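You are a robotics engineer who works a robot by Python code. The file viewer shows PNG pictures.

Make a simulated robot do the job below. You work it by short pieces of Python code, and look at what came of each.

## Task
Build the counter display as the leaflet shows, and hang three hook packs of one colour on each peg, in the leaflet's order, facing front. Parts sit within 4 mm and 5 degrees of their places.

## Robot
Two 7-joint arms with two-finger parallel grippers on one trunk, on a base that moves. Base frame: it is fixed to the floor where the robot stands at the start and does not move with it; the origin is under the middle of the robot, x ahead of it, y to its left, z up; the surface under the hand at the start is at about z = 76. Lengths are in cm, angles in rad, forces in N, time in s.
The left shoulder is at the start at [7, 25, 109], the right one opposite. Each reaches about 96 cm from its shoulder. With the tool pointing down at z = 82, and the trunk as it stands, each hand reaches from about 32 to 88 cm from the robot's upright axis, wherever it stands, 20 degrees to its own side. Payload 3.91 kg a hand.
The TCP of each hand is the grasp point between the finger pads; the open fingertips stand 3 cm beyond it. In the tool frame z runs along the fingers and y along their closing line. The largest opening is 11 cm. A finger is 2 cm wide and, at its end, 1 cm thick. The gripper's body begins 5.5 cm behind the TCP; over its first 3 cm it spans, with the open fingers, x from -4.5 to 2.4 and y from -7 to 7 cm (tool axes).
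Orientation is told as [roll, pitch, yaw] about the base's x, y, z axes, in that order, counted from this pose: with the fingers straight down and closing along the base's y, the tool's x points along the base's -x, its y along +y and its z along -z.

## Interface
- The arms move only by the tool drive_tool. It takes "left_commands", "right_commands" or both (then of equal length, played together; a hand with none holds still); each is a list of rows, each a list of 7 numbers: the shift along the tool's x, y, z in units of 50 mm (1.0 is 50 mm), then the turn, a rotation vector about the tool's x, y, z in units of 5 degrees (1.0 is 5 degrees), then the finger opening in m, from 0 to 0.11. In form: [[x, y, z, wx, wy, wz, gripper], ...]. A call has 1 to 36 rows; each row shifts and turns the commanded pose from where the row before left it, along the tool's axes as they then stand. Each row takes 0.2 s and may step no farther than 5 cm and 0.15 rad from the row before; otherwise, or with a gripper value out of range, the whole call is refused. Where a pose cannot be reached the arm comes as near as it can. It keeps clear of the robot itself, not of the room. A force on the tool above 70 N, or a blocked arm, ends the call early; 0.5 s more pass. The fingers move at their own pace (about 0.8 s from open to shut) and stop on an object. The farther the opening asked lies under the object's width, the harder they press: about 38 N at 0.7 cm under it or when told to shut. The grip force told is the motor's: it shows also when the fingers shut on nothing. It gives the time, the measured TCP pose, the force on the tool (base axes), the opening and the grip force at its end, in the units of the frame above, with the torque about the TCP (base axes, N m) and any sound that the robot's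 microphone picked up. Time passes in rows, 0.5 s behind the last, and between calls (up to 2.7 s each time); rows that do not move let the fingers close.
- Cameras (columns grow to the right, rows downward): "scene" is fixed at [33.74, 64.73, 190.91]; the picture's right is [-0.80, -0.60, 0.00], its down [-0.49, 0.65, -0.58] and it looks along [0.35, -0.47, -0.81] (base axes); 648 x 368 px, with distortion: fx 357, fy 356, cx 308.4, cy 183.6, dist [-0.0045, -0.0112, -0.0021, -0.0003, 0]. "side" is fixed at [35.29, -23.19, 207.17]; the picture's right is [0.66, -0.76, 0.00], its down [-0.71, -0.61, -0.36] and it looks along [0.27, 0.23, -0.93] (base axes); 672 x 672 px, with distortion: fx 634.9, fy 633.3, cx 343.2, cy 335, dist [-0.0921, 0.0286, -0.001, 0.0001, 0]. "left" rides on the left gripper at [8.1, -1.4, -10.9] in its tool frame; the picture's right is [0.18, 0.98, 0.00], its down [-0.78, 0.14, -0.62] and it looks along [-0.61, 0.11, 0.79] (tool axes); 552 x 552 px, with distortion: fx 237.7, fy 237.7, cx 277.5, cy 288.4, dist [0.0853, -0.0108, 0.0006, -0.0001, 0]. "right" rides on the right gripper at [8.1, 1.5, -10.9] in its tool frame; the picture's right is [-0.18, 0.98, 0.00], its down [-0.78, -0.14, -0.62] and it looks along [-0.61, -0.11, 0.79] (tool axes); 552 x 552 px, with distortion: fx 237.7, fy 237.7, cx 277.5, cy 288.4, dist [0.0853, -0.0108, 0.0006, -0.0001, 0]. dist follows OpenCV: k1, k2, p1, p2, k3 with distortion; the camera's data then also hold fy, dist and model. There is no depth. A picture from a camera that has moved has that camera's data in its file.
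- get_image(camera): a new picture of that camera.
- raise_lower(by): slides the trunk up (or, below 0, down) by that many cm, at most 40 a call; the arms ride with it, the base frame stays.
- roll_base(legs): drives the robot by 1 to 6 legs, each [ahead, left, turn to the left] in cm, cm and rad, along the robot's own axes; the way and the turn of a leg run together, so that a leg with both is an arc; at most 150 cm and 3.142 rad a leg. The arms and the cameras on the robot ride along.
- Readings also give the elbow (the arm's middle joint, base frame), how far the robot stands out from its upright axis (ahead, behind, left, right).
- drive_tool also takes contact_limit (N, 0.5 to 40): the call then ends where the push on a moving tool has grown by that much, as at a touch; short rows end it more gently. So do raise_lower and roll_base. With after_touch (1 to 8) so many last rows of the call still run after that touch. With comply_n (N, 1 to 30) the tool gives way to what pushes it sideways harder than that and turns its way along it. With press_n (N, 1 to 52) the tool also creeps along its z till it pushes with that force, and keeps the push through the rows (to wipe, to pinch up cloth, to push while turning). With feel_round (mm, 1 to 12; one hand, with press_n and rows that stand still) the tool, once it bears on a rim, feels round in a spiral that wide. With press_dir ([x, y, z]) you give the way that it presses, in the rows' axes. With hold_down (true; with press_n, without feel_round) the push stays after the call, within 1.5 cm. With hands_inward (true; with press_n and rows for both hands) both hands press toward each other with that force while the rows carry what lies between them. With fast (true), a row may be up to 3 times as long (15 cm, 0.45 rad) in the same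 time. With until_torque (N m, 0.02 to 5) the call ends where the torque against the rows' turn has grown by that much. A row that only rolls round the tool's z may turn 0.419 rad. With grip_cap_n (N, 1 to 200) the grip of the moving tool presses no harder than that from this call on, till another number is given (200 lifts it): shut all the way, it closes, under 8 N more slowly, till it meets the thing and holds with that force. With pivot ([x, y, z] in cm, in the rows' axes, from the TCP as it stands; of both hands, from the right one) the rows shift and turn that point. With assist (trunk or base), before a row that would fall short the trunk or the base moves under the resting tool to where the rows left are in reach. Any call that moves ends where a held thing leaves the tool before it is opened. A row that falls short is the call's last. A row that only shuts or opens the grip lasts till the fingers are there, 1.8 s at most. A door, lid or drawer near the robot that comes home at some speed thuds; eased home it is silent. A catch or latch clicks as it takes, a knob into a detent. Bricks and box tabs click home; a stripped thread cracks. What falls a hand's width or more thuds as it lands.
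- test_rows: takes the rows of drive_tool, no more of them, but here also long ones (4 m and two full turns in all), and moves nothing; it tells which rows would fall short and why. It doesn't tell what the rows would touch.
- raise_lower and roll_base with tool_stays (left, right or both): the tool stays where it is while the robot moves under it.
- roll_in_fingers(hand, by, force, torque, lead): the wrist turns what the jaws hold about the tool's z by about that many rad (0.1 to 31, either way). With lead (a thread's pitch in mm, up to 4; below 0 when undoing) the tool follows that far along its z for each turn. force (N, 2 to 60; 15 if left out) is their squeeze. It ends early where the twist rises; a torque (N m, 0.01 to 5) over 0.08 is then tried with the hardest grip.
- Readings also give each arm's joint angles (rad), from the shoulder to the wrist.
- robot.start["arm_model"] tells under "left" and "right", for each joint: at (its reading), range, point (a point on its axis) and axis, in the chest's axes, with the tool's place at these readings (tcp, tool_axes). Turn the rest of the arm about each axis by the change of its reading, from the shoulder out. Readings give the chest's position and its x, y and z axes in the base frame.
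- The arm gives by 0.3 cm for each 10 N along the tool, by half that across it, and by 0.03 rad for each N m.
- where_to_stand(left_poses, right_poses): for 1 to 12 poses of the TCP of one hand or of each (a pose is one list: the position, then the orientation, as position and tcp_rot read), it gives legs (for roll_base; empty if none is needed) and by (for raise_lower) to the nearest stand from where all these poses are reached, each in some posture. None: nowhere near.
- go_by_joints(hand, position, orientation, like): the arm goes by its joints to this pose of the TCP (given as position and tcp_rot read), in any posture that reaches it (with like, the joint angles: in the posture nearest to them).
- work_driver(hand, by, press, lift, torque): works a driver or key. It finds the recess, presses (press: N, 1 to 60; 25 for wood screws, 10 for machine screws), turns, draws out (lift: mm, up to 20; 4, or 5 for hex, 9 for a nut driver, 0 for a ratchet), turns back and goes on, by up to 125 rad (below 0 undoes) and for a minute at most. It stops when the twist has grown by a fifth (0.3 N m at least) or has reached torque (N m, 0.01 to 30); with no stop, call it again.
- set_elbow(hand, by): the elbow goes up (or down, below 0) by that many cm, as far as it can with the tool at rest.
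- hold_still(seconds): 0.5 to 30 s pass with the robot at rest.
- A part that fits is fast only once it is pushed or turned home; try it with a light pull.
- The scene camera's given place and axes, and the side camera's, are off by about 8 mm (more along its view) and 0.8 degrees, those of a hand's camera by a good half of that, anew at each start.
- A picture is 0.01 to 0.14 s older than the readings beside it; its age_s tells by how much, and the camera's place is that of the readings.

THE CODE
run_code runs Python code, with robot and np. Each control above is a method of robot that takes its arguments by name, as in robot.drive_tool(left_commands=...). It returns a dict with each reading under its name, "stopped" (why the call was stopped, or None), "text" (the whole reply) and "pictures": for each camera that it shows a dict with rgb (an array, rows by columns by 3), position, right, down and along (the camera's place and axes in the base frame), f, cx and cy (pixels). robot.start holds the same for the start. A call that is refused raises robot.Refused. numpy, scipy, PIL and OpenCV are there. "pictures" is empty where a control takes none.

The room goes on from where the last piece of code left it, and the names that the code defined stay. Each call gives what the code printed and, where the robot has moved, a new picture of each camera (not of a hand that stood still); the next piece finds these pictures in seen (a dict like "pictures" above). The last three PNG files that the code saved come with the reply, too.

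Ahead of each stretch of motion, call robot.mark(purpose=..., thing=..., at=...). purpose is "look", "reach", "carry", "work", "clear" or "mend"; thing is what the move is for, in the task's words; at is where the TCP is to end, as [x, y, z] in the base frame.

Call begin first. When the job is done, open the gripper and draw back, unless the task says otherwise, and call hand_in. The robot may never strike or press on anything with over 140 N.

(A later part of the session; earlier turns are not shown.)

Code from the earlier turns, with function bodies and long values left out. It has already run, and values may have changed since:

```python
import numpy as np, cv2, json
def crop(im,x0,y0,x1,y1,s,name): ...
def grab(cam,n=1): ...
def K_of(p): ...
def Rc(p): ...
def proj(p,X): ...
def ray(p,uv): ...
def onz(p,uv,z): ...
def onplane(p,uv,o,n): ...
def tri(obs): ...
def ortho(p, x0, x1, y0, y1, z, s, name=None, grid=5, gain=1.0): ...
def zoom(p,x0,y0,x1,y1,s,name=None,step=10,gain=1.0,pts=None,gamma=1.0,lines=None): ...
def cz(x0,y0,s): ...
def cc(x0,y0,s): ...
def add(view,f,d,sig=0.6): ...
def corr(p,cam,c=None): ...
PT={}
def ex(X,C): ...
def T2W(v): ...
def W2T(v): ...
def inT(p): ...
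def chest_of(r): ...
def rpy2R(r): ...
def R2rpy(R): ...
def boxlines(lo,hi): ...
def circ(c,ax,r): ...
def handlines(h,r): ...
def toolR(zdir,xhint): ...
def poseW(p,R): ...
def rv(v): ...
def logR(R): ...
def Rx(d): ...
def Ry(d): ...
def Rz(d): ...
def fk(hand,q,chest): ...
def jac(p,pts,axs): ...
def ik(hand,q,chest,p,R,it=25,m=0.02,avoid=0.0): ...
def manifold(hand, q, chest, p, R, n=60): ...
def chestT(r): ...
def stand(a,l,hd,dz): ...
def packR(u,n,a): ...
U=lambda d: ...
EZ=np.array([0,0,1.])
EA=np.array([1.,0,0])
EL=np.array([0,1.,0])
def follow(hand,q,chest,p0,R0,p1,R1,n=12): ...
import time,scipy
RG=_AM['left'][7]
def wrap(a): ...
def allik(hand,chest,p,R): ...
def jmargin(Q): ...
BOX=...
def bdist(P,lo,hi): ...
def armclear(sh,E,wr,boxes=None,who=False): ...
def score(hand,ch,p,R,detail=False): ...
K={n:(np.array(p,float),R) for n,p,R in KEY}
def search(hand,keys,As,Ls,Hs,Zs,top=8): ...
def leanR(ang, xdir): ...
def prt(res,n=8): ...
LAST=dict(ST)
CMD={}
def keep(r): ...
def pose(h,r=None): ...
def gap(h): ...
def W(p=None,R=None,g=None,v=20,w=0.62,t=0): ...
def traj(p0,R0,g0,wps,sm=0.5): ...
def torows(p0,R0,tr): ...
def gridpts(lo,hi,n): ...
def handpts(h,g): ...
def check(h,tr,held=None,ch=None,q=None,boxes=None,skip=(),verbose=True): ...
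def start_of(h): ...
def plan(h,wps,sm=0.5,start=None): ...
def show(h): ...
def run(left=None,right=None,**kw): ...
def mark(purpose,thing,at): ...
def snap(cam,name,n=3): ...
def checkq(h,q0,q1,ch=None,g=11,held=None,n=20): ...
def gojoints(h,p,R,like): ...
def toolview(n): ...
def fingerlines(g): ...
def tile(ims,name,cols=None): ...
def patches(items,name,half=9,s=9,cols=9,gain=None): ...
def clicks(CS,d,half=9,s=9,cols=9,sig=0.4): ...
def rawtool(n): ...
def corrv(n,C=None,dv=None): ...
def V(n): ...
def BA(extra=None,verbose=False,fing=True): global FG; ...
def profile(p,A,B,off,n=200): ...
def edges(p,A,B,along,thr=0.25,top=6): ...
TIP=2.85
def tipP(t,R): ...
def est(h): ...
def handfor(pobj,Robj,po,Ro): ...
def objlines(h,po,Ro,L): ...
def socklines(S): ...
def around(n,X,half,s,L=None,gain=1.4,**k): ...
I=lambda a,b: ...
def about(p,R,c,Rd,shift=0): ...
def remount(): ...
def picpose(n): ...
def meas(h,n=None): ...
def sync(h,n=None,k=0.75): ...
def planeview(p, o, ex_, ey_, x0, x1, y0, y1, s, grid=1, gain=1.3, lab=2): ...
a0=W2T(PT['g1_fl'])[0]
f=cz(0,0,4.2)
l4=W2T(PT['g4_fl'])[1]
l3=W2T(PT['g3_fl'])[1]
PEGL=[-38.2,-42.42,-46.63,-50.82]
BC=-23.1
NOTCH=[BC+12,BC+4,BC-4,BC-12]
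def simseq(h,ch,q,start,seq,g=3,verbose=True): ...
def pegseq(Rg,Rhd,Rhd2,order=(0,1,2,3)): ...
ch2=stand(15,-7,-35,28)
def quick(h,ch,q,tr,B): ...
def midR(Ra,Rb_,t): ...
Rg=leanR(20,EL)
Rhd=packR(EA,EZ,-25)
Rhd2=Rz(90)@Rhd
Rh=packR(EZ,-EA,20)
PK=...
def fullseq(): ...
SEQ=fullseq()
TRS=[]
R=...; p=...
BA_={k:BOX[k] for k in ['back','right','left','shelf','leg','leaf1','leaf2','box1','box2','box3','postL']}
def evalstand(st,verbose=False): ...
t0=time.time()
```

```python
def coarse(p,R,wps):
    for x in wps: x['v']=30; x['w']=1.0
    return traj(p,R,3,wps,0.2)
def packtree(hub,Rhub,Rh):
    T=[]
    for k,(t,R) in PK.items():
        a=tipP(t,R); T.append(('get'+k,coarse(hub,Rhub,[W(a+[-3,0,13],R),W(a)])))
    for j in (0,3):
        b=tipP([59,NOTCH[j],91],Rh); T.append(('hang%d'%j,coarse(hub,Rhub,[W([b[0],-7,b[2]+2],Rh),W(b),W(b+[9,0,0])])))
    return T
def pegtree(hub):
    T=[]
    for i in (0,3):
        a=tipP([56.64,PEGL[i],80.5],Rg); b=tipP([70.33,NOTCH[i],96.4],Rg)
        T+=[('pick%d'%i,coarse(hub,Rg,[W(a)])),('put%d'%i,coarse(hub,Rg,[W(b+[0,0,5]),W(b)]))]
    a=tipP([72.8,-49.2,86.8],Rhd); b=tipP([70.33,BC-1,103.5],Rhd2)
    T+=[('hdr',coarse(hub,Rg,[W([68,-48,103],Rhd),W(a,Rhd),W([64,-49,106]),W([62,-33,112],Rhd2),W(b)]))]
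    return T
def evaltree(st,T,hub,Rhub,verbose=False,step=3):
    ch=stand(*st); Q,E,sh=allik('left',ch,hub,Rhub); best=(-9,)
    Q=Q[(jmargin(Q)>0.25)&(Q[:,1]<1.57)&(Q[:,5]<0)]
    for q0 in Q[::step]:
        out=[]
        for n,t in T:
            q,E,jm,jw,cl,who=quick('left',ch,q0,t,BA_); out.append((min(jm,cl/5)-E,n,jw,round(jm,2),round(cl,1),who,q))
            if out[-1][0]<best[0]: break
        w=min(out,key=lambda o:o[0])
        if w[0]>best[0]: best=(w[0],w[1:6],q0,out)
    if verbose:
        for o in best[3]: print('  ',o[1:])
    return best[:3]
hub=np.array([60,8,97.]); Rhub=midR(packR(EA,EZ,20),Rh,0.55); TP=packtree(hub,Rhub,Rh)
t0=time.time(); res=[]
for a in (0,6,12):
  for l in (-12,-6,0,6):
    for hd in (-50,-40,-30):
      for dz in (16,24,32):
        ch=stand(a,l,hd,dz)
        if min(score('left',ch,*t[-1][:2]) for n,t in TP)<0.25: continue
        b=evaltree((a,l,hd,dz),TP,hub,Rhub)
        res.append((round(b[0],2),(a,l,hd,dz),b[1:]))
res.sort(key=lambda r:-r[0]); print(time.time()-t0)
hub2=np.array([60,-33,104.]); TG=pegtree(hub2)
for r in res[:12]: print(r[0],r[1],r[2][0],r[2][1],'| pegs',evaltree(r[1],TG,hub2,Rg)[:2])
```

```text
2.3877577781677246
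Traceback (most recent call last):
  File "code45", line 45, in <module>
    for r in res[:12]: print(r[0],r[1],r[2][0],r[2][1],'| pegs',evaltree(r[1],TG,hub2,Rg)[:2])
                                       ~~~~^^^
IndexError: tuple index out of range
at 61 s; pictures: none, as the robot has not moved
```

```python
print([(r[0],r[1],r[2][:1]) for r in res[:10]],len(res))
def srch(T,hub,Rhub,As,Ls,Hs,Zs,thr=0.2):
    res=[]
    for a in As:
      for l in Ls:
        for hd in Hs:
          for dz in Zs:
            ch=stand(a,l,hd,dz)
            if min(score('left',ch,*t[-1][:2]) for n,t in T)<thr: continue
            b=evaltree((a,l,hd,dz),T,hub,Rhub)
            if len(b)>1: res.append((round(b[0],2),(a,l,hd,dz),b[1],b[2]))
    res.sort(key=lambda r:-r[0]); return res
for hub,f in (([62,8,95],0.5),([64,12,93],0.35),([60,2,95],0.7)):
    hub=np.array(hub,float); Rhub=midR(packR(EA,EZ,20),Rh,f); TP=packtree(hub,Rhub,Rh)
    res=srch(TP,hub,Rhub,(0,5,10,15),(-15,-10,-5,0,5),(-55,-45,-35,-25),(12,20,28,36)); print(hub,f,len(res))
    for r in res[:7]: print('  ',r[0],r[1],r[2],r[3],'| pegs',evaltree(r[1],TG,hub2,Rg)[:2])
```

```text
[(-9, (0, 0, -50, 16), ()), (-9, (0, 0, -40, 16), ()), (-9, (0, 6, -50, 16), ()), (-9, (0, 6, -40, 16), ()), (-9, (6, -6, -50, 24), ()), (-9, (6, -6, -30, 16), ()), (-9, (6, 0, -50, 24), ()), (-9, (6, 0, -40, 16), ()), (-9, (6, 0, -40, 24), ()), (-9, (6, 0, -30, 16), ())] 35
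[62.  8. 95.] 0.5 2
   0.0 (10, 5, -55, 36) ('getA', np.int64(1), np.float64(0.02), np.float64(6.7), 'back') [-0.48  1.18 -0.48  2.2   0.17 -1.26 -1.15] | pegs (np.float64(-0.8943213022732162), ('hdr', np.int64(4), np.float64(0.1), np.float64(2.4), 'right'))
   0.0 (15, -5, -45, 36) ('getB', np.int64(1), np.float64(0.02), np.float64(22.0), 'shelf') [-0.65  1.17 -0.42  2.25  0.03 -1.19 -1.24] | pegs (np.float64(0.33312360072137975), ('hdr', np.int64(3), np.float64(0.34), np.float64(2.4), 'right'))
[64. 12. 93.] 0.35 7
   0.02 (15, 5, -35, 28) ('getA', np.int64(7), np.float64(0.02), np.float64(6.8), 'back') [-0.09  0.96 -0.48  2.24  0.55 -1.54 -1.73] | pegs (-9,)
   0.01 (15, 5, -55, 36) ('getA', np.int64(1), np.float64(0.02), np.float64(6.8), 'back') [-0.33  1.39 -0.79  2.17  0.36 -0.98 -1.02] | pegs (np.float64(0.3388191432894792), ('hdr', np.int64(2), np.float64(0.35), np.float64(2.3), 'right'))
   0.0 (15, -5, -45, 36) ('getA', np.int64(1), np.float64(0.02), np.float64(6.7), 'back') [-0.61  1.41 -0.5   2.14  0.38 -0.87 -1.24] | pegs (np.float64(0.33312360072137975), ('hdr', np.int64(3), np.float64(0.34), np.float64(2.4), 'right'))
   0.0 (15, 0, -55, 36) ('getD', np.int64(1), np.float64(0.02), np.float64(5.4), 'back') [-0.75  1.46 -0.49  2.17  0.26 -0.86 -0.92] | pegs (np.float64(0.3762146174951353), ('put0', np.int64(4), np.float64(0.38), np.float64(6.5), 'leaf1'))
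   -7.41 (5, 0, -35, 12) ('getA', np.int64(7), np.float64(0.02), np.float64(9.9), 'back') [ 1.96  1.5  -2.28  2.25  1.19 -1.27 -1.71] | pegs (np.float64(0.08275834184770296), ('hdr', np.int64(2), np.float64(0.09), np.float64(2.3), 'right'))
   -7.65 (5, 5, -35, 12) ('getA', np.int64(7), np.float64(0.02), np.float64(8.6), 'back') [ 0.32  1.16 -0.42  2.22  1.02 -1.7  -1.79] | pegs (-9,)
   -8.39 (0, 5, -45, 12) ('getA', np.int64(7), np.float64(0.02), np.float64(9.8), 'back') [-0.27  1.13  0.27  2.17  1.01 -1.72 -1.95] | pegs (-9,)
[60.  2. 95.] 0.7 7
   0.12 (15, 5, -55, 36) ('hang3', np.int64(6), np.float64(0.13), np.float64(5.3), 'box1') [-0.3   0.83 -0.75  2.19 -0.38 -1.66 -1.19] | pegs (np.float64(0.3388191432894792), ('hdr', np.int64(2), np.float64(0.35), np.float64(2.3), 'right'))
   0.01 (10, 5, -55, 36) ('getA', np.int64(1), np.float64(0.02), np.float64(6.7), 'back') [-0.32  0.87 -0.62  2.15 -0.29 -1.56 -1.23] | pegs (np.float64(-0.8943213022732162), ('hdr', np.int64(4), np.float64(0.1), np.float64(2.4), 'right'))
   0.01 (15, -5, -45, 36) ('getA', np.int64(1), np.float64(0.02), np.float64(6.7), 'back') [-0.48  0.88 -0.62  2.22 -0.45 -1.45 -1.29] | pegs (np.float64(0.33312360072137975), ('hdr', np.int64(3), np.float64(0.34), np.float64(2.4), 'right'))
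   0.01 (15, 0, -55, 36) ('getD', np.int64(5), np.float64(0.03), np.float64(5.4), 'back') [ 0.7   1.06 -2.06  2.23 -0.06 -1.75 -0.45] | pegs (np.float64(0.3762146174951353), ('put0', np.int64(4), np.float64(0.38), np.float64(6.5), 'leaf1'))
   0.01 (15, 0, -45, 36) ('getA', np.int64(1), np.float64(0.02), np.float64(6.8), 'back') [-0.28  0.82 -0.76  2.19 -0.41 -1.56 -1.32] | pegs (np.float64(0.24015743243842239), ('hdr', np.int64(2), np.float64(0.25), np.float64(2.3), 'right'))
   -0.17 (15, 5, -35, 28) ('getB', np.int64(4), np.float64(0.02), np.float64(7.9), 'left') [-0.09  0.53 -0.72  2.26 -0.43 -1.71 -1.78] | pegs (-9,)
   -5.9 (15, -5, -55, 36) ('getD', np.int64(3), np.float64(0.02), np.float64(5.4), 'back') [ 0.74  1.11 -2.24  2.25 -0.13 -1.72 -0.35] | pegs (np.float64(0.24690410149465147), ('hdr', np.int64(3), np.float64(0.26), np.float64(2.4), 'right'))
at 61 s; pictures: none, as the robot has not moved
```

```python
BOXALL=BOX
def score(hand,ch,p,R,detail=False):
    Q,E,sh=allik(hand,ch,p,R)
    k=(Q[:,5]<0)&(Q[:,1]<1.7) if len(Q) else []
    if len(Q)==0 or not k.any(): return (-1,None,None) if detail else -1
    Q,E=Q[k],E[k]
    M=np.minimum(Q-RG[:,0],RG[:,1]-Q); M[:,3]=np.minimum((Q[:,3]-0.35),(RG[3,1]-Q[:,3])*1.5)
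    m=np.minimum(M.min(1),armclear(sh,E,np.array(p)-19*R[:,2],BA_)/5+0.1); i=m.argmax()
    return (m[i],Q[i],E[i]) if detail else m[i]
def keys(a):
    Rh=packR(EZ,-EA,a); RhA=packR(EZ,-EA,22)
    for k,t,u in (('D2',[90,17.4,77],EL),('C',[52,13.5,77],U(12.5)),('B',[45.6,30,77],EA)):
        R=packR(u,EZ,a); K[k]=(tipP(t,R),R); K[k+'u']=(tipP(t,R)+[0,0,12],R)
    R=packR(U(-9.3),EZ,8); K['A']=(tipP([85.6,40,77],R),R)
    K['hangR0']=(tipP([59.5,NOTCH[3],91],Rh),Rh); K['hangL']=(tipP([59.5,NOTCH[0],91],Rh),Rh); K['hangR']=(tipP([67.5,NOTCH[3],90.5],Rh),Rh); K['hangA']=(tipP([59.5,NOTCH[2],89],RhA),RhA)
K['hdr']=(tipP([72.8,-49.2,86.8],Rhd),Rhd); K['hdr2']=(tipP([70.33,BC-1,107],Rhd2),Rhd2)
for a in (22,32):
    keys(a); print('a',a)
    r_=search('left',['hangR0','hangL','A','hangA','D2','B','Bu','C','Cu','hangR'],[0,4,8,12,16],[-15,-10,-5,0,5,10],[-60,-50,-40,-30],[20,26,32,38],0)
    for r in r_[:8]: print(float(r[0]),r[1:5],r[5],[round(float(score('left',stand(*r[1:5]),*K[k])),2) for k in ('pegB','pegL','hdr','hdr2')])
```

```text
a 22
0.39 (12, 5, -60, 32) [0.39, 0.54, 0.46, 0.45, 0.61, 0.91, 0.55, 1.0, 0.51, 0.49] [0.58, 0.58, 0.23, 0.45]
0.38 (16, -5, -50, 32) [0.38, 0.6, 0.4, 0.46, 0.64, 0.83, 0.64, 0.98, 0.49, 0.47] [0.69, 0.4, 0.56, 0.45]
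0.37 (8, 5, -50, 26) [0.37, 0.55, 0.5, 0.38, 0.6, 0.82, 0.38, 0.88, 0.47, 0.46] [0.43, 0.79, -1.0, 0.4]
0.36 (16, 5, -60, 38) [0.36, 0.52, 0.38, 0.42, 0.54, 0.91, 0.71, 1.09, 0.65, 0.46] [0.4, 0.58, -0.02, 0.5]
0.36 (12, 10, -60, 32) [0.36, 0.51, 0.58, 0.41, 0.66, 0.9, 0.46, 0.99, 0.5, 0.45] [0.27, 0.68, -1.0, 0.43]
0.36 (8, 10, -50, 32) [0.36, 0.53, 0.36, 0.43, 0.39, 1.02, 0.53, 1.15, 0.68, 0.45] [-1.0, 1.0, -1.0, 0.43]
0.36 (8, 10, -60, 32) [0.4, 0.56, 0.36, 0.46, 0.45, 0.93, 0.55, 1.09, 0.39, 0.51] [0.13, 0.83, -1.0, 0.43]
0.35 (16, -5, -40, 32) [0.35, 0.64, 0.41, 0.46, 0.59, 0.94, 0.59, 1.0, 0.51, 0.44] [0.47, 0.54, 0.36, 0.48]
a 32
0.38 (16, 5, -60, 38) [0.39, 0.55, 0.38, 0.42, 0.39, 0.63, 0.84, 0.97, 0.8, 0.49] [0.4, 0.58, -0.02, 0.5]
0.38 (12, 5, -60, 32) [0.38, 0.53, 0.46, 0.45, 0.49, 0.5, 0.45, 0.92, 0.65, 0.47] [0.58, 0.58, 0.23, 0.45]
0.37 (16, 10, -60, 38) [0.37, 0.5, 0.51, 0.38, 0.47, 0.89, 0.75, 1.13, 0.79, 0.46] [-0.15, 0.68, -1.0, 0.49]
0.37 (16, -5, -50, 32) [0.39, 0.61, 0.4, 0.46, 0.5, 0.4, 0.37, 0.87, 0.64, 0.48] [0.69, 0.4, 0.56, 0.45]
0.36 (12, 10, -60, 32) [0.36, 0.49, 0.58, 0.41, 0.56, 0.81, 0.59, 1.11, 0.66, 0.46] [0.27, 0.68, -1.0, 0.43]
0.36 (8, 5, -50, 26) [0.36, 0.51, 0.5, 0.38, 0.5, 0.63, 0.4, 1.04, 0.63, 0.45] [0.43, 0.79, -1.0, 0.4]
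0.36 (8, 0, -50, 26) [0.36, 0.55, 0.36, 0.4, 0.42, 0.41, 0.38, 0.9, 0.65, 0.48] [0.67, 0.7, 0.33, 0.41]
0.35 (16, 5, -50, 38) [0.35, 0.53, 0.42, 0.39, 0.38, 0.77, 0.79, 1.06, 0.83, 0.45] [-0.05, 0.71, -1.0, 0.49]
at 61 s; pictures: none, as the robot has not moved
```

```python
ims=[ortho(V(n),81,100,-11,5,z,22,grid=2,gain=1.5) for n,z in (('S11',80.8),('S11',78.5),('S11',76.2),('C11',80.8),('L2',80.8),('R2',80.8))]
ims=[ims[0],ims[1],ims[2],ims[3],ims[4],ortho(V('R3'),81,100,-11,5,80.8,22,grid=2,gain=1.5)]
tile(ims,'a.png',3)
tile([zoom(V('L10'),470,120,552,280,5,gain=1.7,step=20),zoom(V('L11'),390,0,552,290,3,gain=1.7,step=20),zoom(V('L4'),60,210,210,345,5,gain=1.4,step=20)],'b.png')
```

```text
at 61 s; pictures: a.png
```

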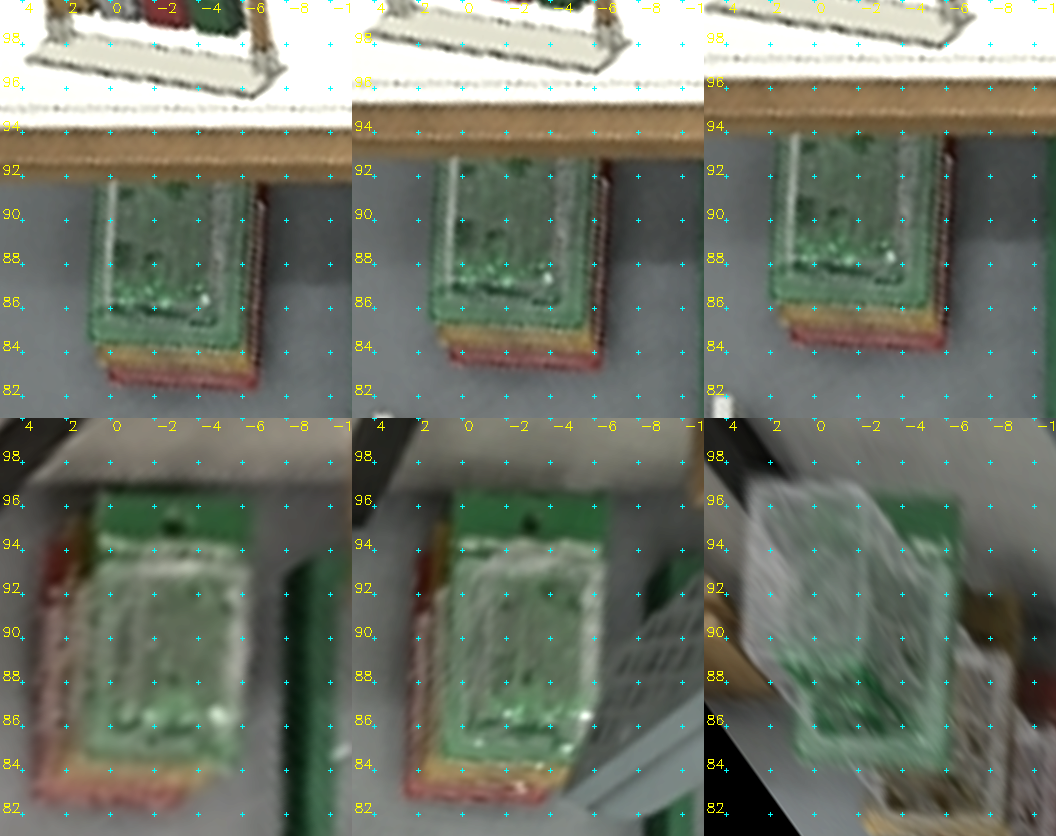

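```python
tile([zoom(V('L10'),470,120,552,280,4.5,gain=1.7,step=20),zoom(V('L11'),390,0,552,290,2.5,gain=1.7,step=20),zoom(V('L3'),200,0,410,140,2.4,gain=1.6,step=20)],'b.png')
tile([ortho(V('L4'),73,84,10,26,76.2,30,grid=1,gain=1.4),ortho(V('L4'),73,84,10,26,78.4,30,grid=1,gain=1.4),ortho(V('L8'),73,84,10,26,76.2,30,grid=1,gain=1.4),ortho(V('L0'),38,53,24,36,80.8,28,grid=1,gain=1.2),ortho(V('L0'),38,53,24,36,83.0,28,grid=1,gain=1.2)],'a.png',3)
```

```text
at 61 s; pictures: b.png, a.png
```

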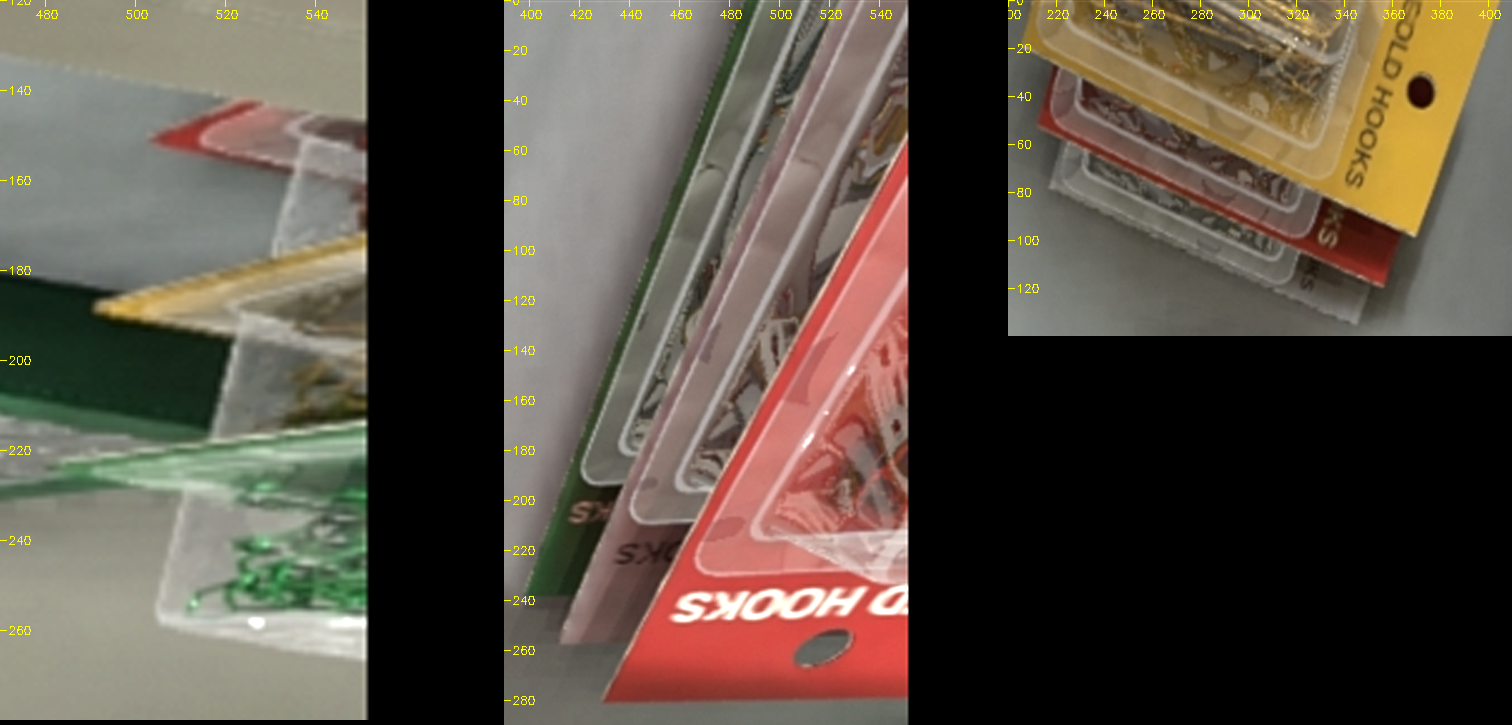

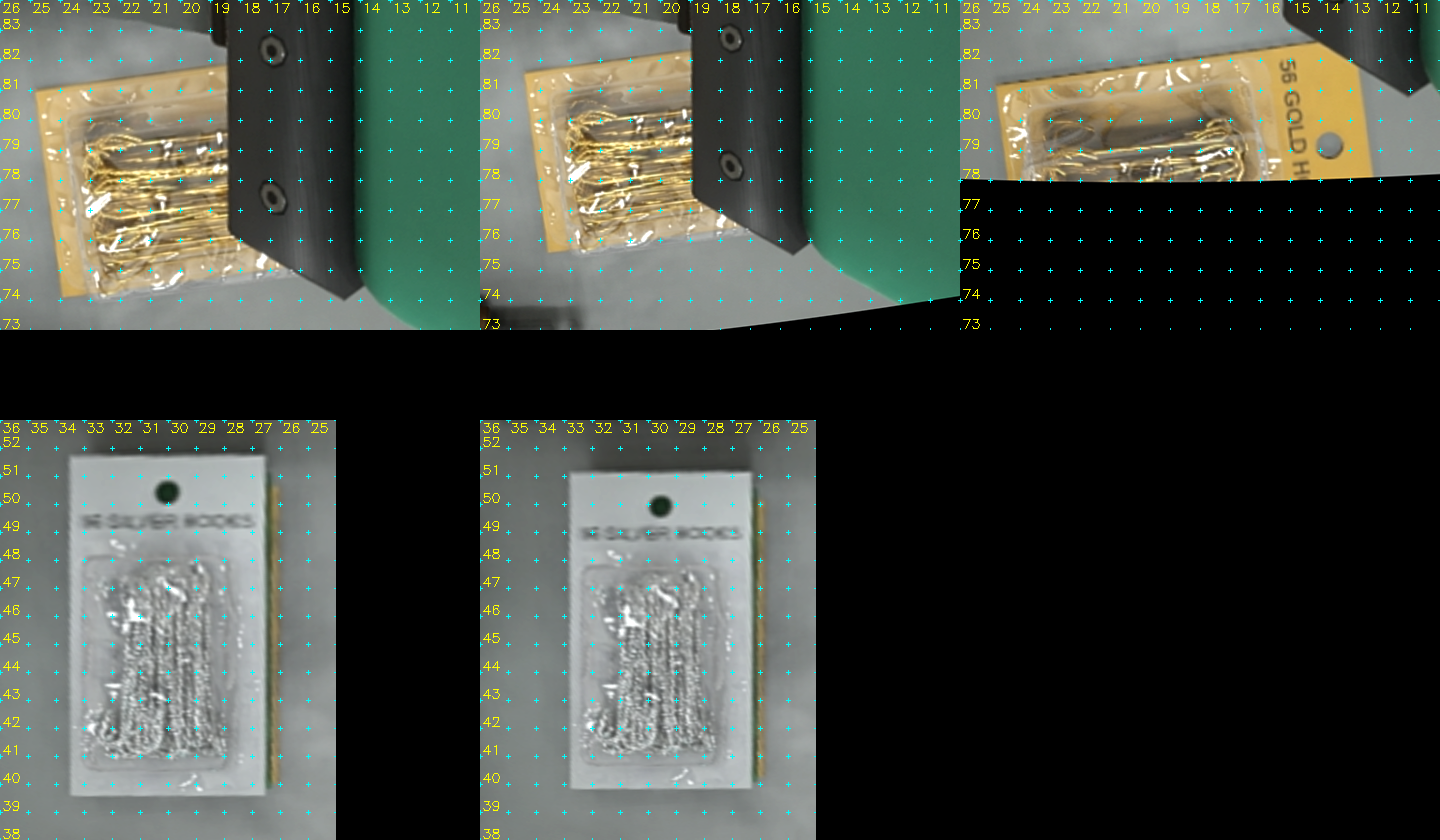

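```python
sync('left','L13'); p0,R0_=CMD['left']
BOX['stackD']=([84.1,-6.4,76],[96.7,1.1,83.1]); BOX['spare']=([73.9,11.7,76],[82.5,24.9,78.5]); BOX['lid']=([79.3,-40.5,76],[96,-10.4,78.5])
uD=U(-2.4); RD0=packR(uD,EZ,-12); RD=packR(uD,EZ,-26)
tD=np.array([90,-2.66,77.2]); pD=tipP(tD,RD)
trA=plan('left',[W(p0+[0,0,5],g=3.5,v=12),W([69,-3,104],midR(R0_,RD0,.5),6),W([72,12,98],midR(R0_,RD0,.9),9),W([77,12,87],RD0,9.6),W(tipP([81,3,81],RD0),v=14),W(tipP([81.5,-2.3,80],RD0),v=10),W(tipP([84,-2.42,79],RD0),v=10),W(pD,RD,v=10)])
trA=[(p0-[0,0,0.15],R0_,0.0)]+[(p0-[0,0,0.2],R0_,3.5)]*2+[(p,R,max(g,3.5)) for p,R,g in trA]
qD=check('left',trA)
def Dpose(c,yaw,z=76.6):
    R=Rz(yaw)@packR(EA,EZ,-26); return tipP(np.array([c[0],c[1],z])-0.35*U(yaw),R),R
sl=[((89.7,0),-1),((89.7,6),12),((90.6,12),50),((90.6,16.5),90)]
trS=traj(*Dpose((90.35,-2.68),-2.4),7,[W(*Dpose(*s),v=6,w=0.45) for s in sl])
stk=np.vstack([gridpts([-6.1,-3.5,0],[6.1,3.5,0],(7,5,1))+[0,0,z] for z in (0.05,4.7)]); pp,RR=Dpose((90.35,-2.68),-2.4)
HELD=((stk@Rz(-2.4).T+[90.35,-2.68,76.15])-pp)@RR
check('left',trS,HELD,q=qD,skip=('stackD','table'))
```

```text
left rows 33 ikerr 0.01 jm 0.39 q [ 1.16  0.36 -1.76  1.15  0.83 -1.01 -1.67] elbow [ 68.  29. 114.] | near: ['arm/shelf -0.4@28', 'fing/xbar -0.3@0', 'fing/table 0.5@32', 'body/stackD 0.6@32', 'fing/stackD 0.8@29', 'fing/lid 1.6@32', 'body/postL 2.6@26']
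left rows 25 ikerr 0.01 jm 0.48 q [ 1.07  0.42 -1.51  0.87  1.02 -1.53 -0.63] elbow [ 67.  31. 111.] | near: ['held/leg 0.7@8', 'arm/shelf 1.7@0', 'held/back 2.2@13', 'fing/spare 2.6@17', 'arm/leg 2.6@24', 'held/spare 2.6@14', 'fing/lid 3.0@0']
at 61 s; pictures: none, as the robot has not moved
```

```python
def RDl(a): return packR(uD,EZ,-a)
RD=RDl(27); tD=np.array([89.0,-2.62,77.1]); pD=tipP(tD,RD); RD0=RDl(14)
trA=plan('left',[W(p0+[0,0,5],g=3.5,v=12),W([69,-3,104],midR(R0_,RD0,.5),6),W([72,12,98],midR(R0_,RD0,.9),9),W([77,12,86],RD0,9.6),W(tipP([81,3,80],RD0),v=14),W(tipP([81.5,-2.3,78.5],RD0),v=10),W(tipP([84.5,-2.44,77.8],RDl(20)),RDl(20),v=10),W(pD,RD,v=10)])
trA=[(p0-[0,0,0.15],R0_,0.0)]+[(p0-[0,0,0.2],R0_,3.5)]*2+[(p,R,max(g,3.5)) for p,R,g in trA]
qD=check('left',trA)
def Dpose(c,yaw,z=76.6):
    R=Rz(yaw)@packR(EA,EZ,-27); return tipP(np.array([c[0],c[1],z])-1.35*U(yaw),R),R
sl=[((89.5,0),-1),((89.4,6),8),((90.6,12),50),((90.6,17),90)]
trS=traj(*Dpose((90.35,-2.68),-2.4),7,[W(*Dpose(*s),v=6,w=0.45) for s in sl])
pp,RR=Dpose((90.35,-2.68),-2.4); HELD=((stk@Rz(-2.4).T+[90.35,-2.68,76.15])-pp)@RR
check('left',trS,HELD,q=qD,skip=('stackD','table'))
print(robot.test_rows(left_commands=torows(p0,R0_,trA))['text'])
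```

```text
left rows 33 ikerr 0.01 jm 0.39 q [ 1.16  0.37 -1.78  1.19  0.79 -1.02 -1.62] elbow [ 69.  29. 114.] | near: ['fing/xbar -0.3@0', 'fing/table 0.4@32', 'fing/stackD 0.8@28', 'body/stackD 1.0@32', 'arm/shelf 1.5@27', 'fing/lid 1.6@32', 'body/postL 2.1@27']
left rows 26 ikerr 0.02 jm 0.47 q [ 1.07  0.4  -1.51  0.85  1.01 -1.54 -0.63] elbow [ 67.  30. 111.] | near: ['held/leg 0.7@9', 'fing/spare 2.0@15', 'held/back 2.2@14', 'arm/shelf 2.2@0', 'held/spare 2.5@14', 'arm/leg 2.5@25', 'body/leg 2.6@24']
every row is in reach
at 61 s; pictures: scene, side
```

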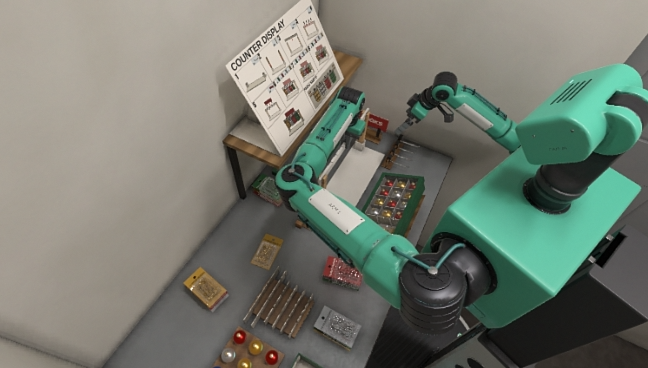

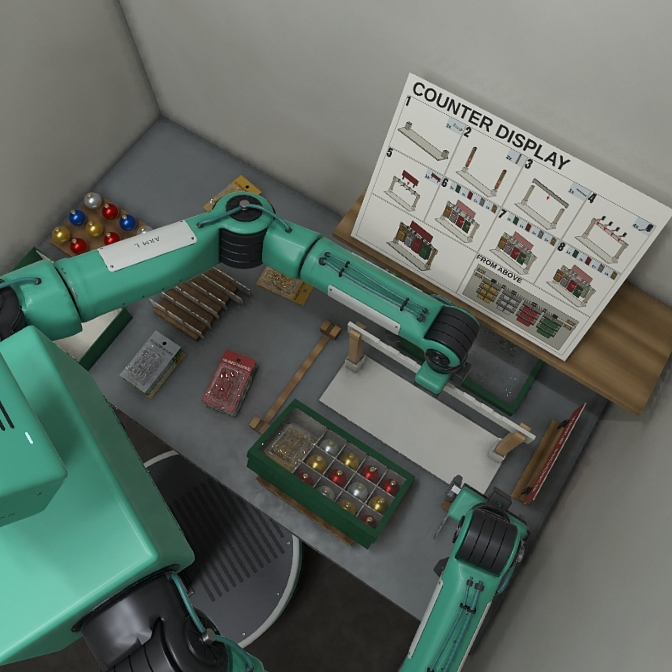

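```python
pD0=tipP([81,2,80],RD0)
trA=plan('left',[W(p0+[0,0,5],g=3.5,v=12),W([69,-3,104],midR(R0_,RD0,.5),6),W([72,12,98],midR(R0_,RD0,.9),9),W([77,12,86],RD0,9.6),W(pD0,v=14)])
trA=[(p0-[0,0,0.15],R0_,0.0)]+[(p0-[0,0,0.2],R0_,3.5)]*2+[(p,R,max(g,3.5)) for p,R,g in trA]
check('left',trA)
mark('reach','hook packs under the shelf',pD0)
run(left=trA)
snap('left','L14'); snap('right','R14'); snap('side','S14',6); sync('left','L14')
trB=plan('left',[W(tipP([81.5,-2.3,78.5],RD0),v=10),W(tipP([84.5,-2.44,77.8],RDl(20)),RDl(20),v=10),W(pD,RD,v=10)]); check('left',trB)
S=V('S14'); print('back top edge',[edges(S,[70.3,l,97.4],[71.1,l,97.4],[0,1,0],top=1) for l in (-14,-23,-37.8)],'ends',edges(S,[70.3,-44,97.4],[70.3,-41.8,97.4],[.2,0,0],top=1))
print('R bar bottom',[edges(V('R14'),[69.95,l,93.5],[69.95,l,95],[0,.5,0],top=1) for l in (-37.5,-33)])
```

```text
left rows 27 ikerr 0.01 jm 0.39 q [ 1.19  0.54 -1.75  1.5   0.99 -1.15 -1.65] elbow [ 69.  36. 116.] | near: ['fing/xbar -0.3@0', 'arm/shelf 1.6@26', 'fing/stackD 2.3@26', 'fing/spare 2.5@23']
left p [80.22  2.09 82.95] z [ 0.24 -0.01 -0.97] x [ 0.97 -0.04  0.24] gap 9.59 gf 0.1 F [ 0.14 -0.52  0.3 ] Tq [0.   0.03 0.02] 
   q [ 1.2   0.55 -1.75  1.52  0.99 -1.17 -1.64] elbow [ 68.86  35.71 115.6 ] chest z 128.71 | off cmd [-0.09  0.06  0.18] [0.06 0.02 0.28] deg
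t 66.7 stopped: None ["left joints allow a turn about the tool's z of: [1.571, -5.585]"]
left rows 9 ikerr 0.01 jm 0.77 q [ 1.17  0.37 -1.78  1.19  0.8  -1.02 -1.62] elbow [ 68.  29. 113.] | near: ['fing/table 0.4@8', 'fing/stackD 0.8@4', 'body/stackD 1.0@8', 'arm/shelf 1.5@3', 'fing/lid 1.6@8', 'body/postL 1.9@2', 'body/xbar 2.6@2']
back top edge [[(70.64, -1.0)], [(70.7, -1.0)], [(70.73, -1.0)]] ends [(-42.8, 1.0)]
R bar bottom [[(94.18, 1.0)], [(94.15, 1.0)]]
at 67 s; pictures: scene, left, side
```

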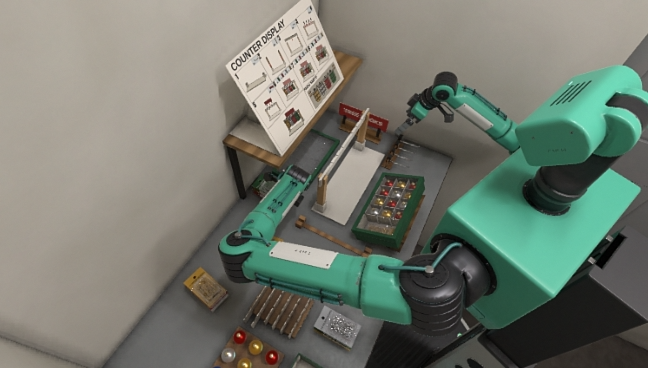

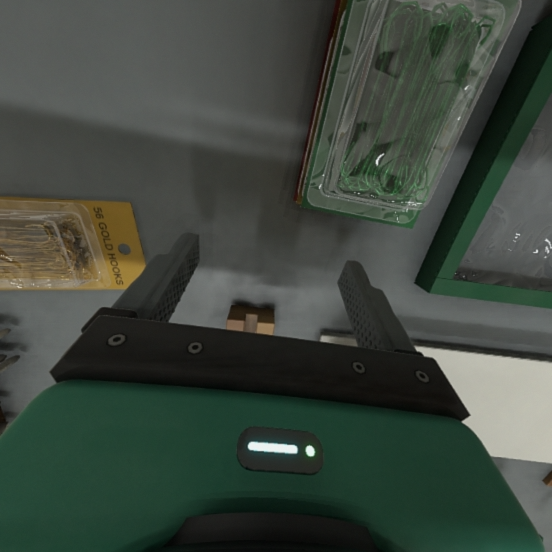

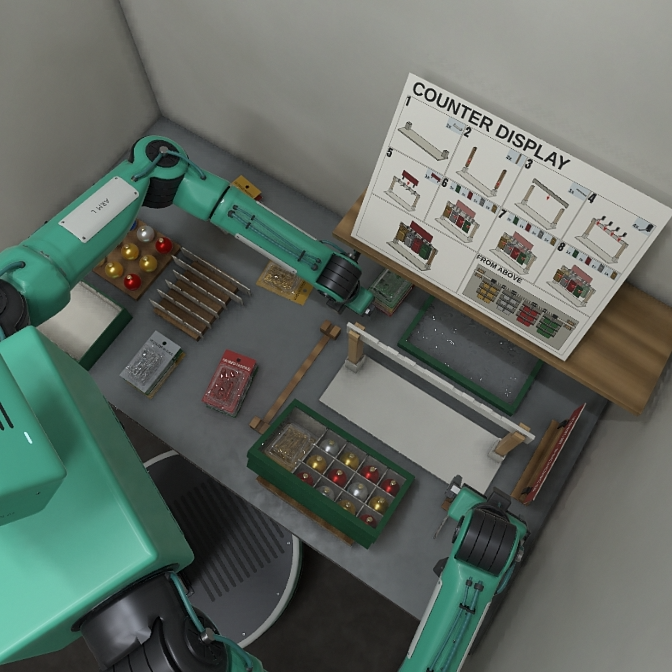

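```python
v=V('L14'); print(onz(v,(301,208),80.83),onz(v,(414,228),80.83),onz(v,(296,203),76.2))
mark('reach','hook packs under the shelf',pD)
r=run(left=trB)
r=run(left=plan('left',[W(pD-[0,0,0.9],v=1.0)],sm=0.2),contact_limit=3)
snap('left','L15'); p,R=meas('left','L15'); print('tip',p+TIP*R[:,2],'lowest',(p+TIP*R[:,2]-R[:,0])[2])
```

```text
[84.34  0.91 80.83] [84.08 -6.01 80.83] [84.26  0.71 76.2 ]
left p [87.68 -2.58 79.65] z [ 0.45 -0.02 -0.89] x [ 0.89 -0.04  0.45] gap 9.59 gf 0.0 F [-0.1   0.82 -0.1 ] Tq [ 0.05 -0.03 -0.01] 
   q [ 1.17  0.38 -1.78  1.21  0.79 -1.03 -1.61] elbow [ 68.62  29.68 113.51] chest z 128.73 | off cmd [-0.03 -0.02  0.01] [ 0.05 -0.05  0.07] deg
t 68.8 stopped: None ["left joints allow a turn about the tool's z of: [1.571, -5.585]"]
left p [87.97 -2.62 79.11] z [ 0.45 -0.02 -0.89] x [ 0.89 -0.04  0.45] gap 9.59 gf 0.1 F [-0.24 -0.27  0.6 ] Tq [-0.02  0.01  0.01] 
   q [ 1.16  0.37 -1.78  1.19  0.78 -1.02 -1.61] elbow [ 68.2   29.27 113.37] chest z 128.73 
t 70.5 stopped: stopped in row 6 (left hand): the force on the tool changed by as much as was asked; the commanded pose now lies on the row's line, as far along as the tool got ["left joints allow a turn about the tool's z of: [1.571, -5.585]", "stopped in row 6 (left hand): the force on the tool changed by as much as was asked; the commanded pose now lies on the row's line, as far along as the tool got"]
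tip [89.1  -2.67 76.52] lowest 76.06752374752114
at 70 s; pictures: scene, left, side
```

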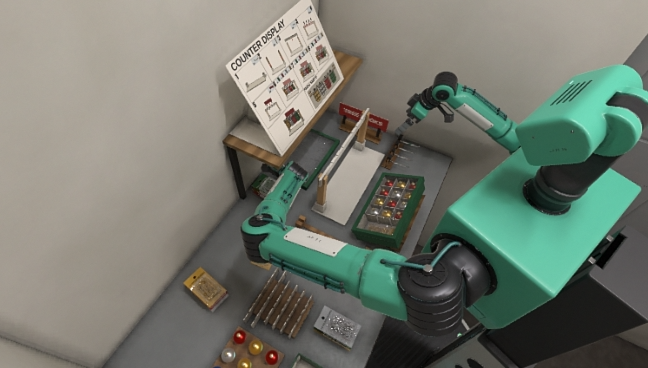

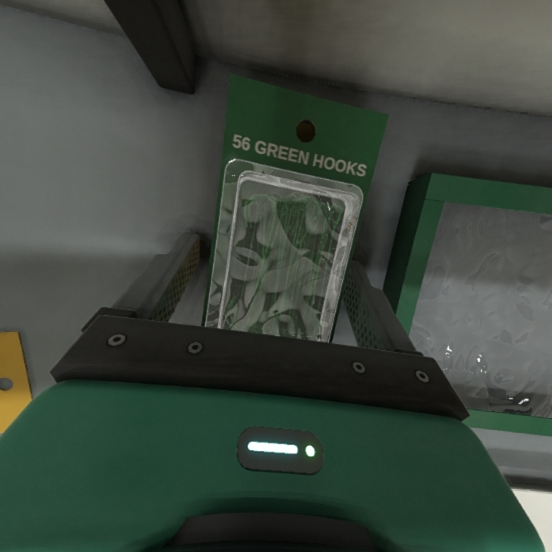

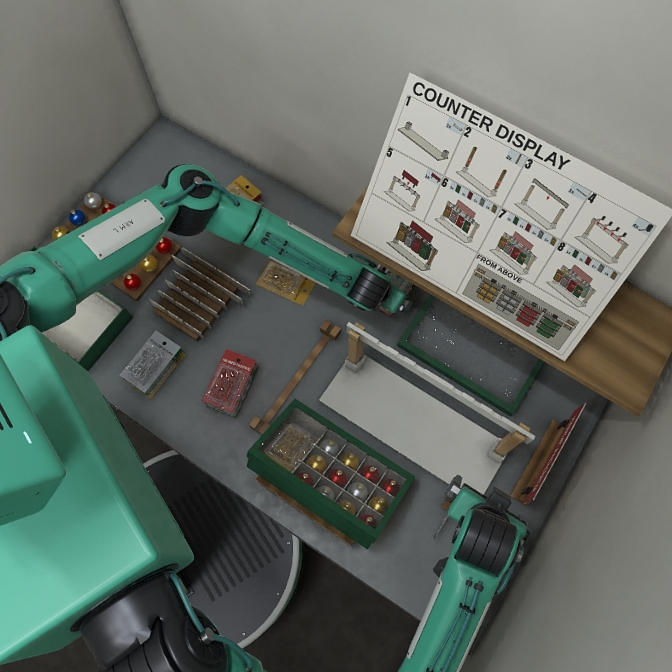

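```python
sync('left','L15'); p0,R0_=CMD['left']; zt=(p0+TIP*R0_[:,2])[2]-0.05
mark('carry','hook packs under the shelf',Dpose((90.6,17),90,zt)[0])
r=run(left=[(p0-[0,0,0.05],R0_,5.5)]*5,grip_cap_n=14)
assert 6.6<gap('left')<7.3
trS=plan('left',[W(*Dpose(*s,z=zt),v=6,w=0.45) for s in [((89.5,0),-1),((89.3,7.5),10)]])
r=run(left=trS)
snap('left','L16'); snap('side','S16',4); snap('scene','C16',4); snap('right','R16')
tile([around('S16',[88,5,78],50,5),around('C16',[88,5,78],40,6),around('R16',[88,5,78],60,4)],'a.png')
```

```text
left p [87.94 -2.6  79.11] z [ 0.45 -0.02 -0.89] x [ 0.89 -0.04  0.45] gap 6.99 gf 11.3 F [-0.48  1.77  3.1 ] Tq [-0.   -0.03  0.02] 
   q [ 1.16  0.37 -1.78  1.19  0.79 -1.02 -1.61] elbow [ 68.2   29.27 113.37] chest z 128.73 | off cmd [0.14 0.02 0.1 ] [-0.05  0.06 -0.13] deg
t 73.5 stopped: None ["left joints allow a turn about the tool's z of: [1.571, -5.585]"]
left p [86.65  7.26 79.18] z [ 0.45  0.08 -0.89] x [0.88 0.15 0.46] gap 6.98 gf 11.4 F [-0.53 -1.85  1.9 ] Tq [ 0.08  0.05 -0.01] 
   q [ 1.13  0.56 -1.76  1.39  0.72 -1.12 -1.4 ] elbow [ 67.83  37.17 113.48] chest z 128.73 | off cmd [-0.05  0.22  0.17] [-0.03 -0.11 -0.01] deg
t 76.0 stopped: None ["left joints allow a turn about the tool's z of: [1.92, -5.585]"]
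at 76 s; pictures: scene, left, side, a.png
```

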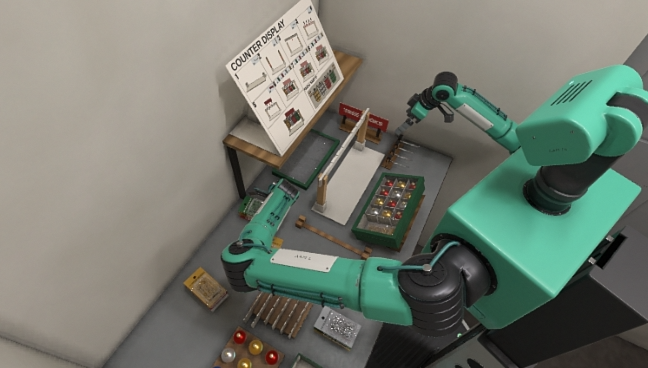

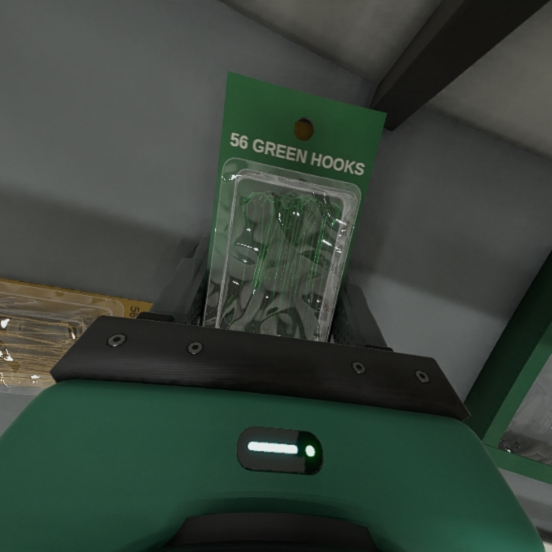

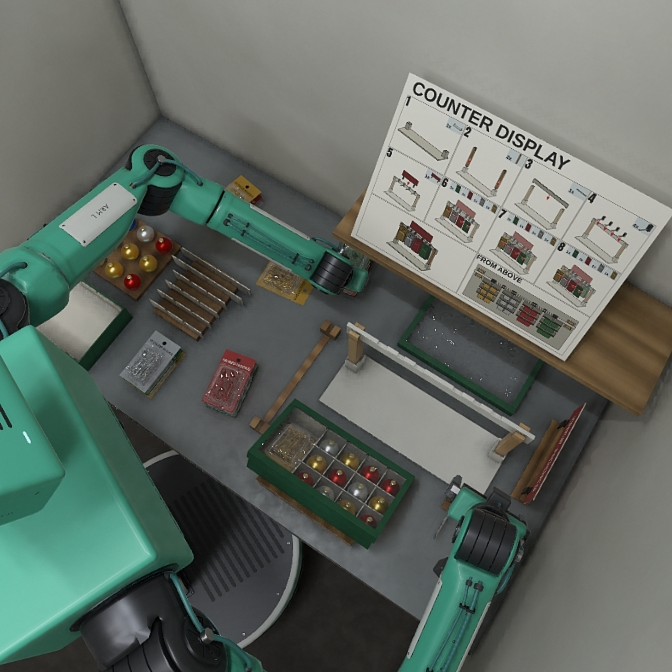

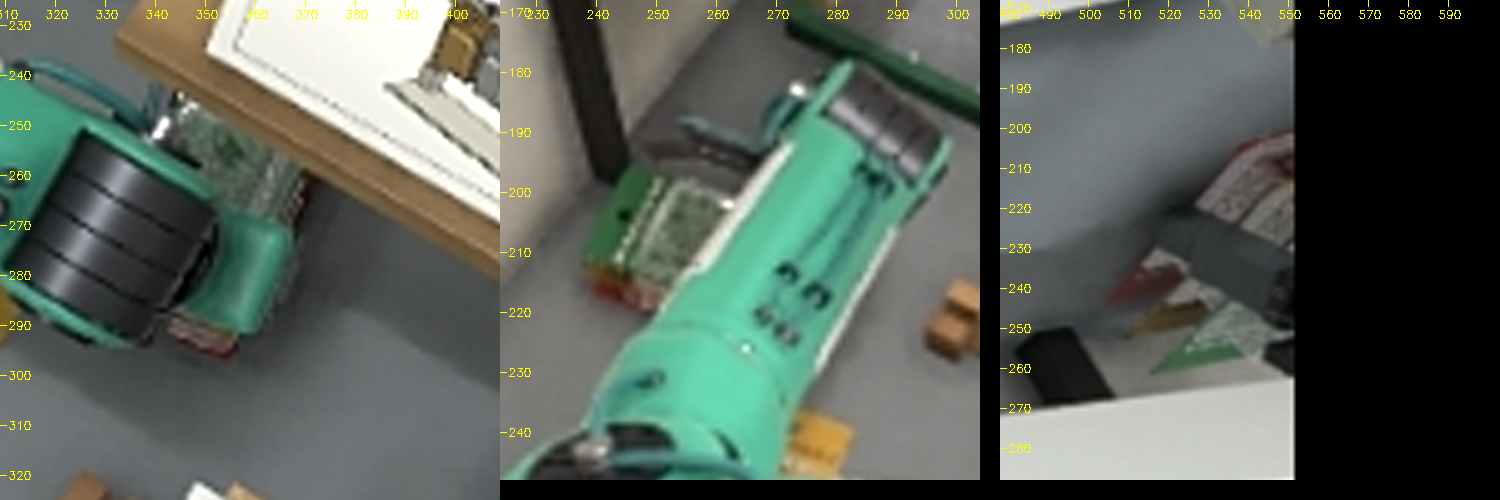

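```python
trS=plan('left',[W(*Dpose(*s,z=zt-0.03),v=6,w=0.5) for s in [((90.3,12),48),((90.2,17.5),90)]])
pe_,Re_=trS[-1][:2]
BOX['stackD']=([86.6,11.3,76],[93.8,23.7,83.1])
Rtr=Rz(28)@Rg; ptr=np.array([64.8,7.7,102.])
trO=traj(pe_,Re_,9.5,[W(tipP([90.2,17,80],leanR(-15,EL)),leanR(-15,EL),v=10),W(tipP([89.5,18,88],leanR(0,EL)),leanR(0,EL),v=14),W([78,17,98],midR(leanR(0,EL),Rtr,.5),6),W(ptr,Rtr,3.2)])
trO=[(pe_,Re_,9.5)]*2+trO
q=check('left',trS,HELD,skip=('stackD','table')); check('left',trO,q=q,skip=('table',))
mark('carry','hook packs under the shelf',pe_)
r=run(left=trS)
mark('clear','hook packs under the shelf',ptr)
r=run(left=trO)
snap('side','S17',6); snap('left','L17'); snap('scene','C17',4)
chN=stand(16,-5,-50,32); chU=stand(16.2,9.9,-22,32)
for qt in ([-0.55,0.15,-0.1,2.0,0,-1.45,0],[-0.45,0.1,-0.25,1.75,0,-1.3,0]):
    print(fk('right',np.array(qt),chU)[0],fk('right',np.array(qt),chN)[0],fk('right',np.array(qt),chN)[2][[3,5]]); checkq('right',LAST['right_joint angles'],qt,chU); checkq('right',qt,qt,chN,n=2)
```

```text
left rows 17 ikerr 0.01 jm 0.46 q [ 1.06  0.41 -1.5   0.87  1.   -1.55 -0.62] elbow [ 67.  31. 111.] | near: ['held/leg 1.2@1', 'held/spare 1.8@2', 'fing/spare 2.1@4', 'held/back 2.5@5', 'arm/leg 2.9@16']
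left rows 18 ikerr 0.00 jm 0.23 q [ 0.96  0.89 -1.16  2.28  1.04 -1.45  0.58] elbow [ 63.  50. 114.] | near: ['body/stackD 0.8@0', 'fing/stackD 1.0@6', 'fing/spare 1.5@0', 'arm/leg 2.9@1']
left p [90.23 14.99 79.05] z [ 0.    0.45 -0.89] x [0.   0.89 0.45] gap 6.98 gf 11.8 F [-1.27 -2.06  6.3 ] Tq [-0.06  0.25  0.03] 
   q [ 1.07  0.43 -1.51  0.91  1.01 -1.55 -0.61] elbow [ 67.43  32.18 110.84] chest z 128.64 | off cmd [0.03 0.13 0.07] [-0.19  0.   -0.06] deg
t 79.6 stopped: None ["left joints allow a turn about the tool's z of: [2.443, -4.189]"]
left p [ 64.67   7.87 102.04] z [ 0.17 -0.3  -0.94] x [-0.44  0.83 -0.35] gap 5.58 gf 0.0 F [-0.22 -0.17 -0.3 ] Tq [ 0.03 -0.    0.03] 
   q [ 0.96  0.9  -1.17  2.3   1.03 -1.45  0.59] elbow [ 63.17  50.19 114.59] chest z 128.61 | off cmd [-0.13  0.17  0.04] [-0.17 -0.28  0.08] deg
t 84.8 stopped: None ["left joints allow a turn about the tool's z of: [3.84, -2.793]"]
[ 28.22 -23.89  80.48] [ 10.75 -40.47  80.48] [[-15.51 -15.43 106.22]
 [ 11.81 -39.52  99.43]]
['fing/box1 -2.0@13', 'fing/box2 -0.9@12', 'body/box1 0.7@16', 'fing/box3 0.7@12', 'fing/table 2.2@18'] [[55.0, -41.0, 114.0], [53.0, -38.0, 105.0], [49.0, -35.0, 97.0], [43.0, -31.0, 90.0], [35.0, -27.0, 84.0]]
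['fing/right 9.2@0', 'body/right 10.2@0', 'arm/right 12.0@0', 'fing/table 18.2@0', 'cam/right 20.1@0'] [[11.0, -40.0, 80.0]]
[ 32.06 -16.67  73.26] [ 17.53 -35.9   73.26] [[-11.57 -16.58 104.3 ]
 [ 17.41 -36.29  92.26]]
['fing/table -3.0@17', 'body/box1 -2.2@16', 'fing/box1 -2.2@14', 'fing/box3 -1.5@12', 'fing/box2 -1.4@12'] [[55.0, -41.0, 114.0], [54.0, -38.0, 104.0], [51.0, -34.0, 94.0], [45.0, -29.0, 85.0], [38.0, -22.0, 77.0]]
['fing/table 11.6@0', 'body/table 11.7@0', 'fing/right 13.3@0', 'body/right 14.2@0', 'arm/right 15.2@0'] [[18.0, -36.0, 73.0]]
at 86 s; pictures: scene, left, side
```

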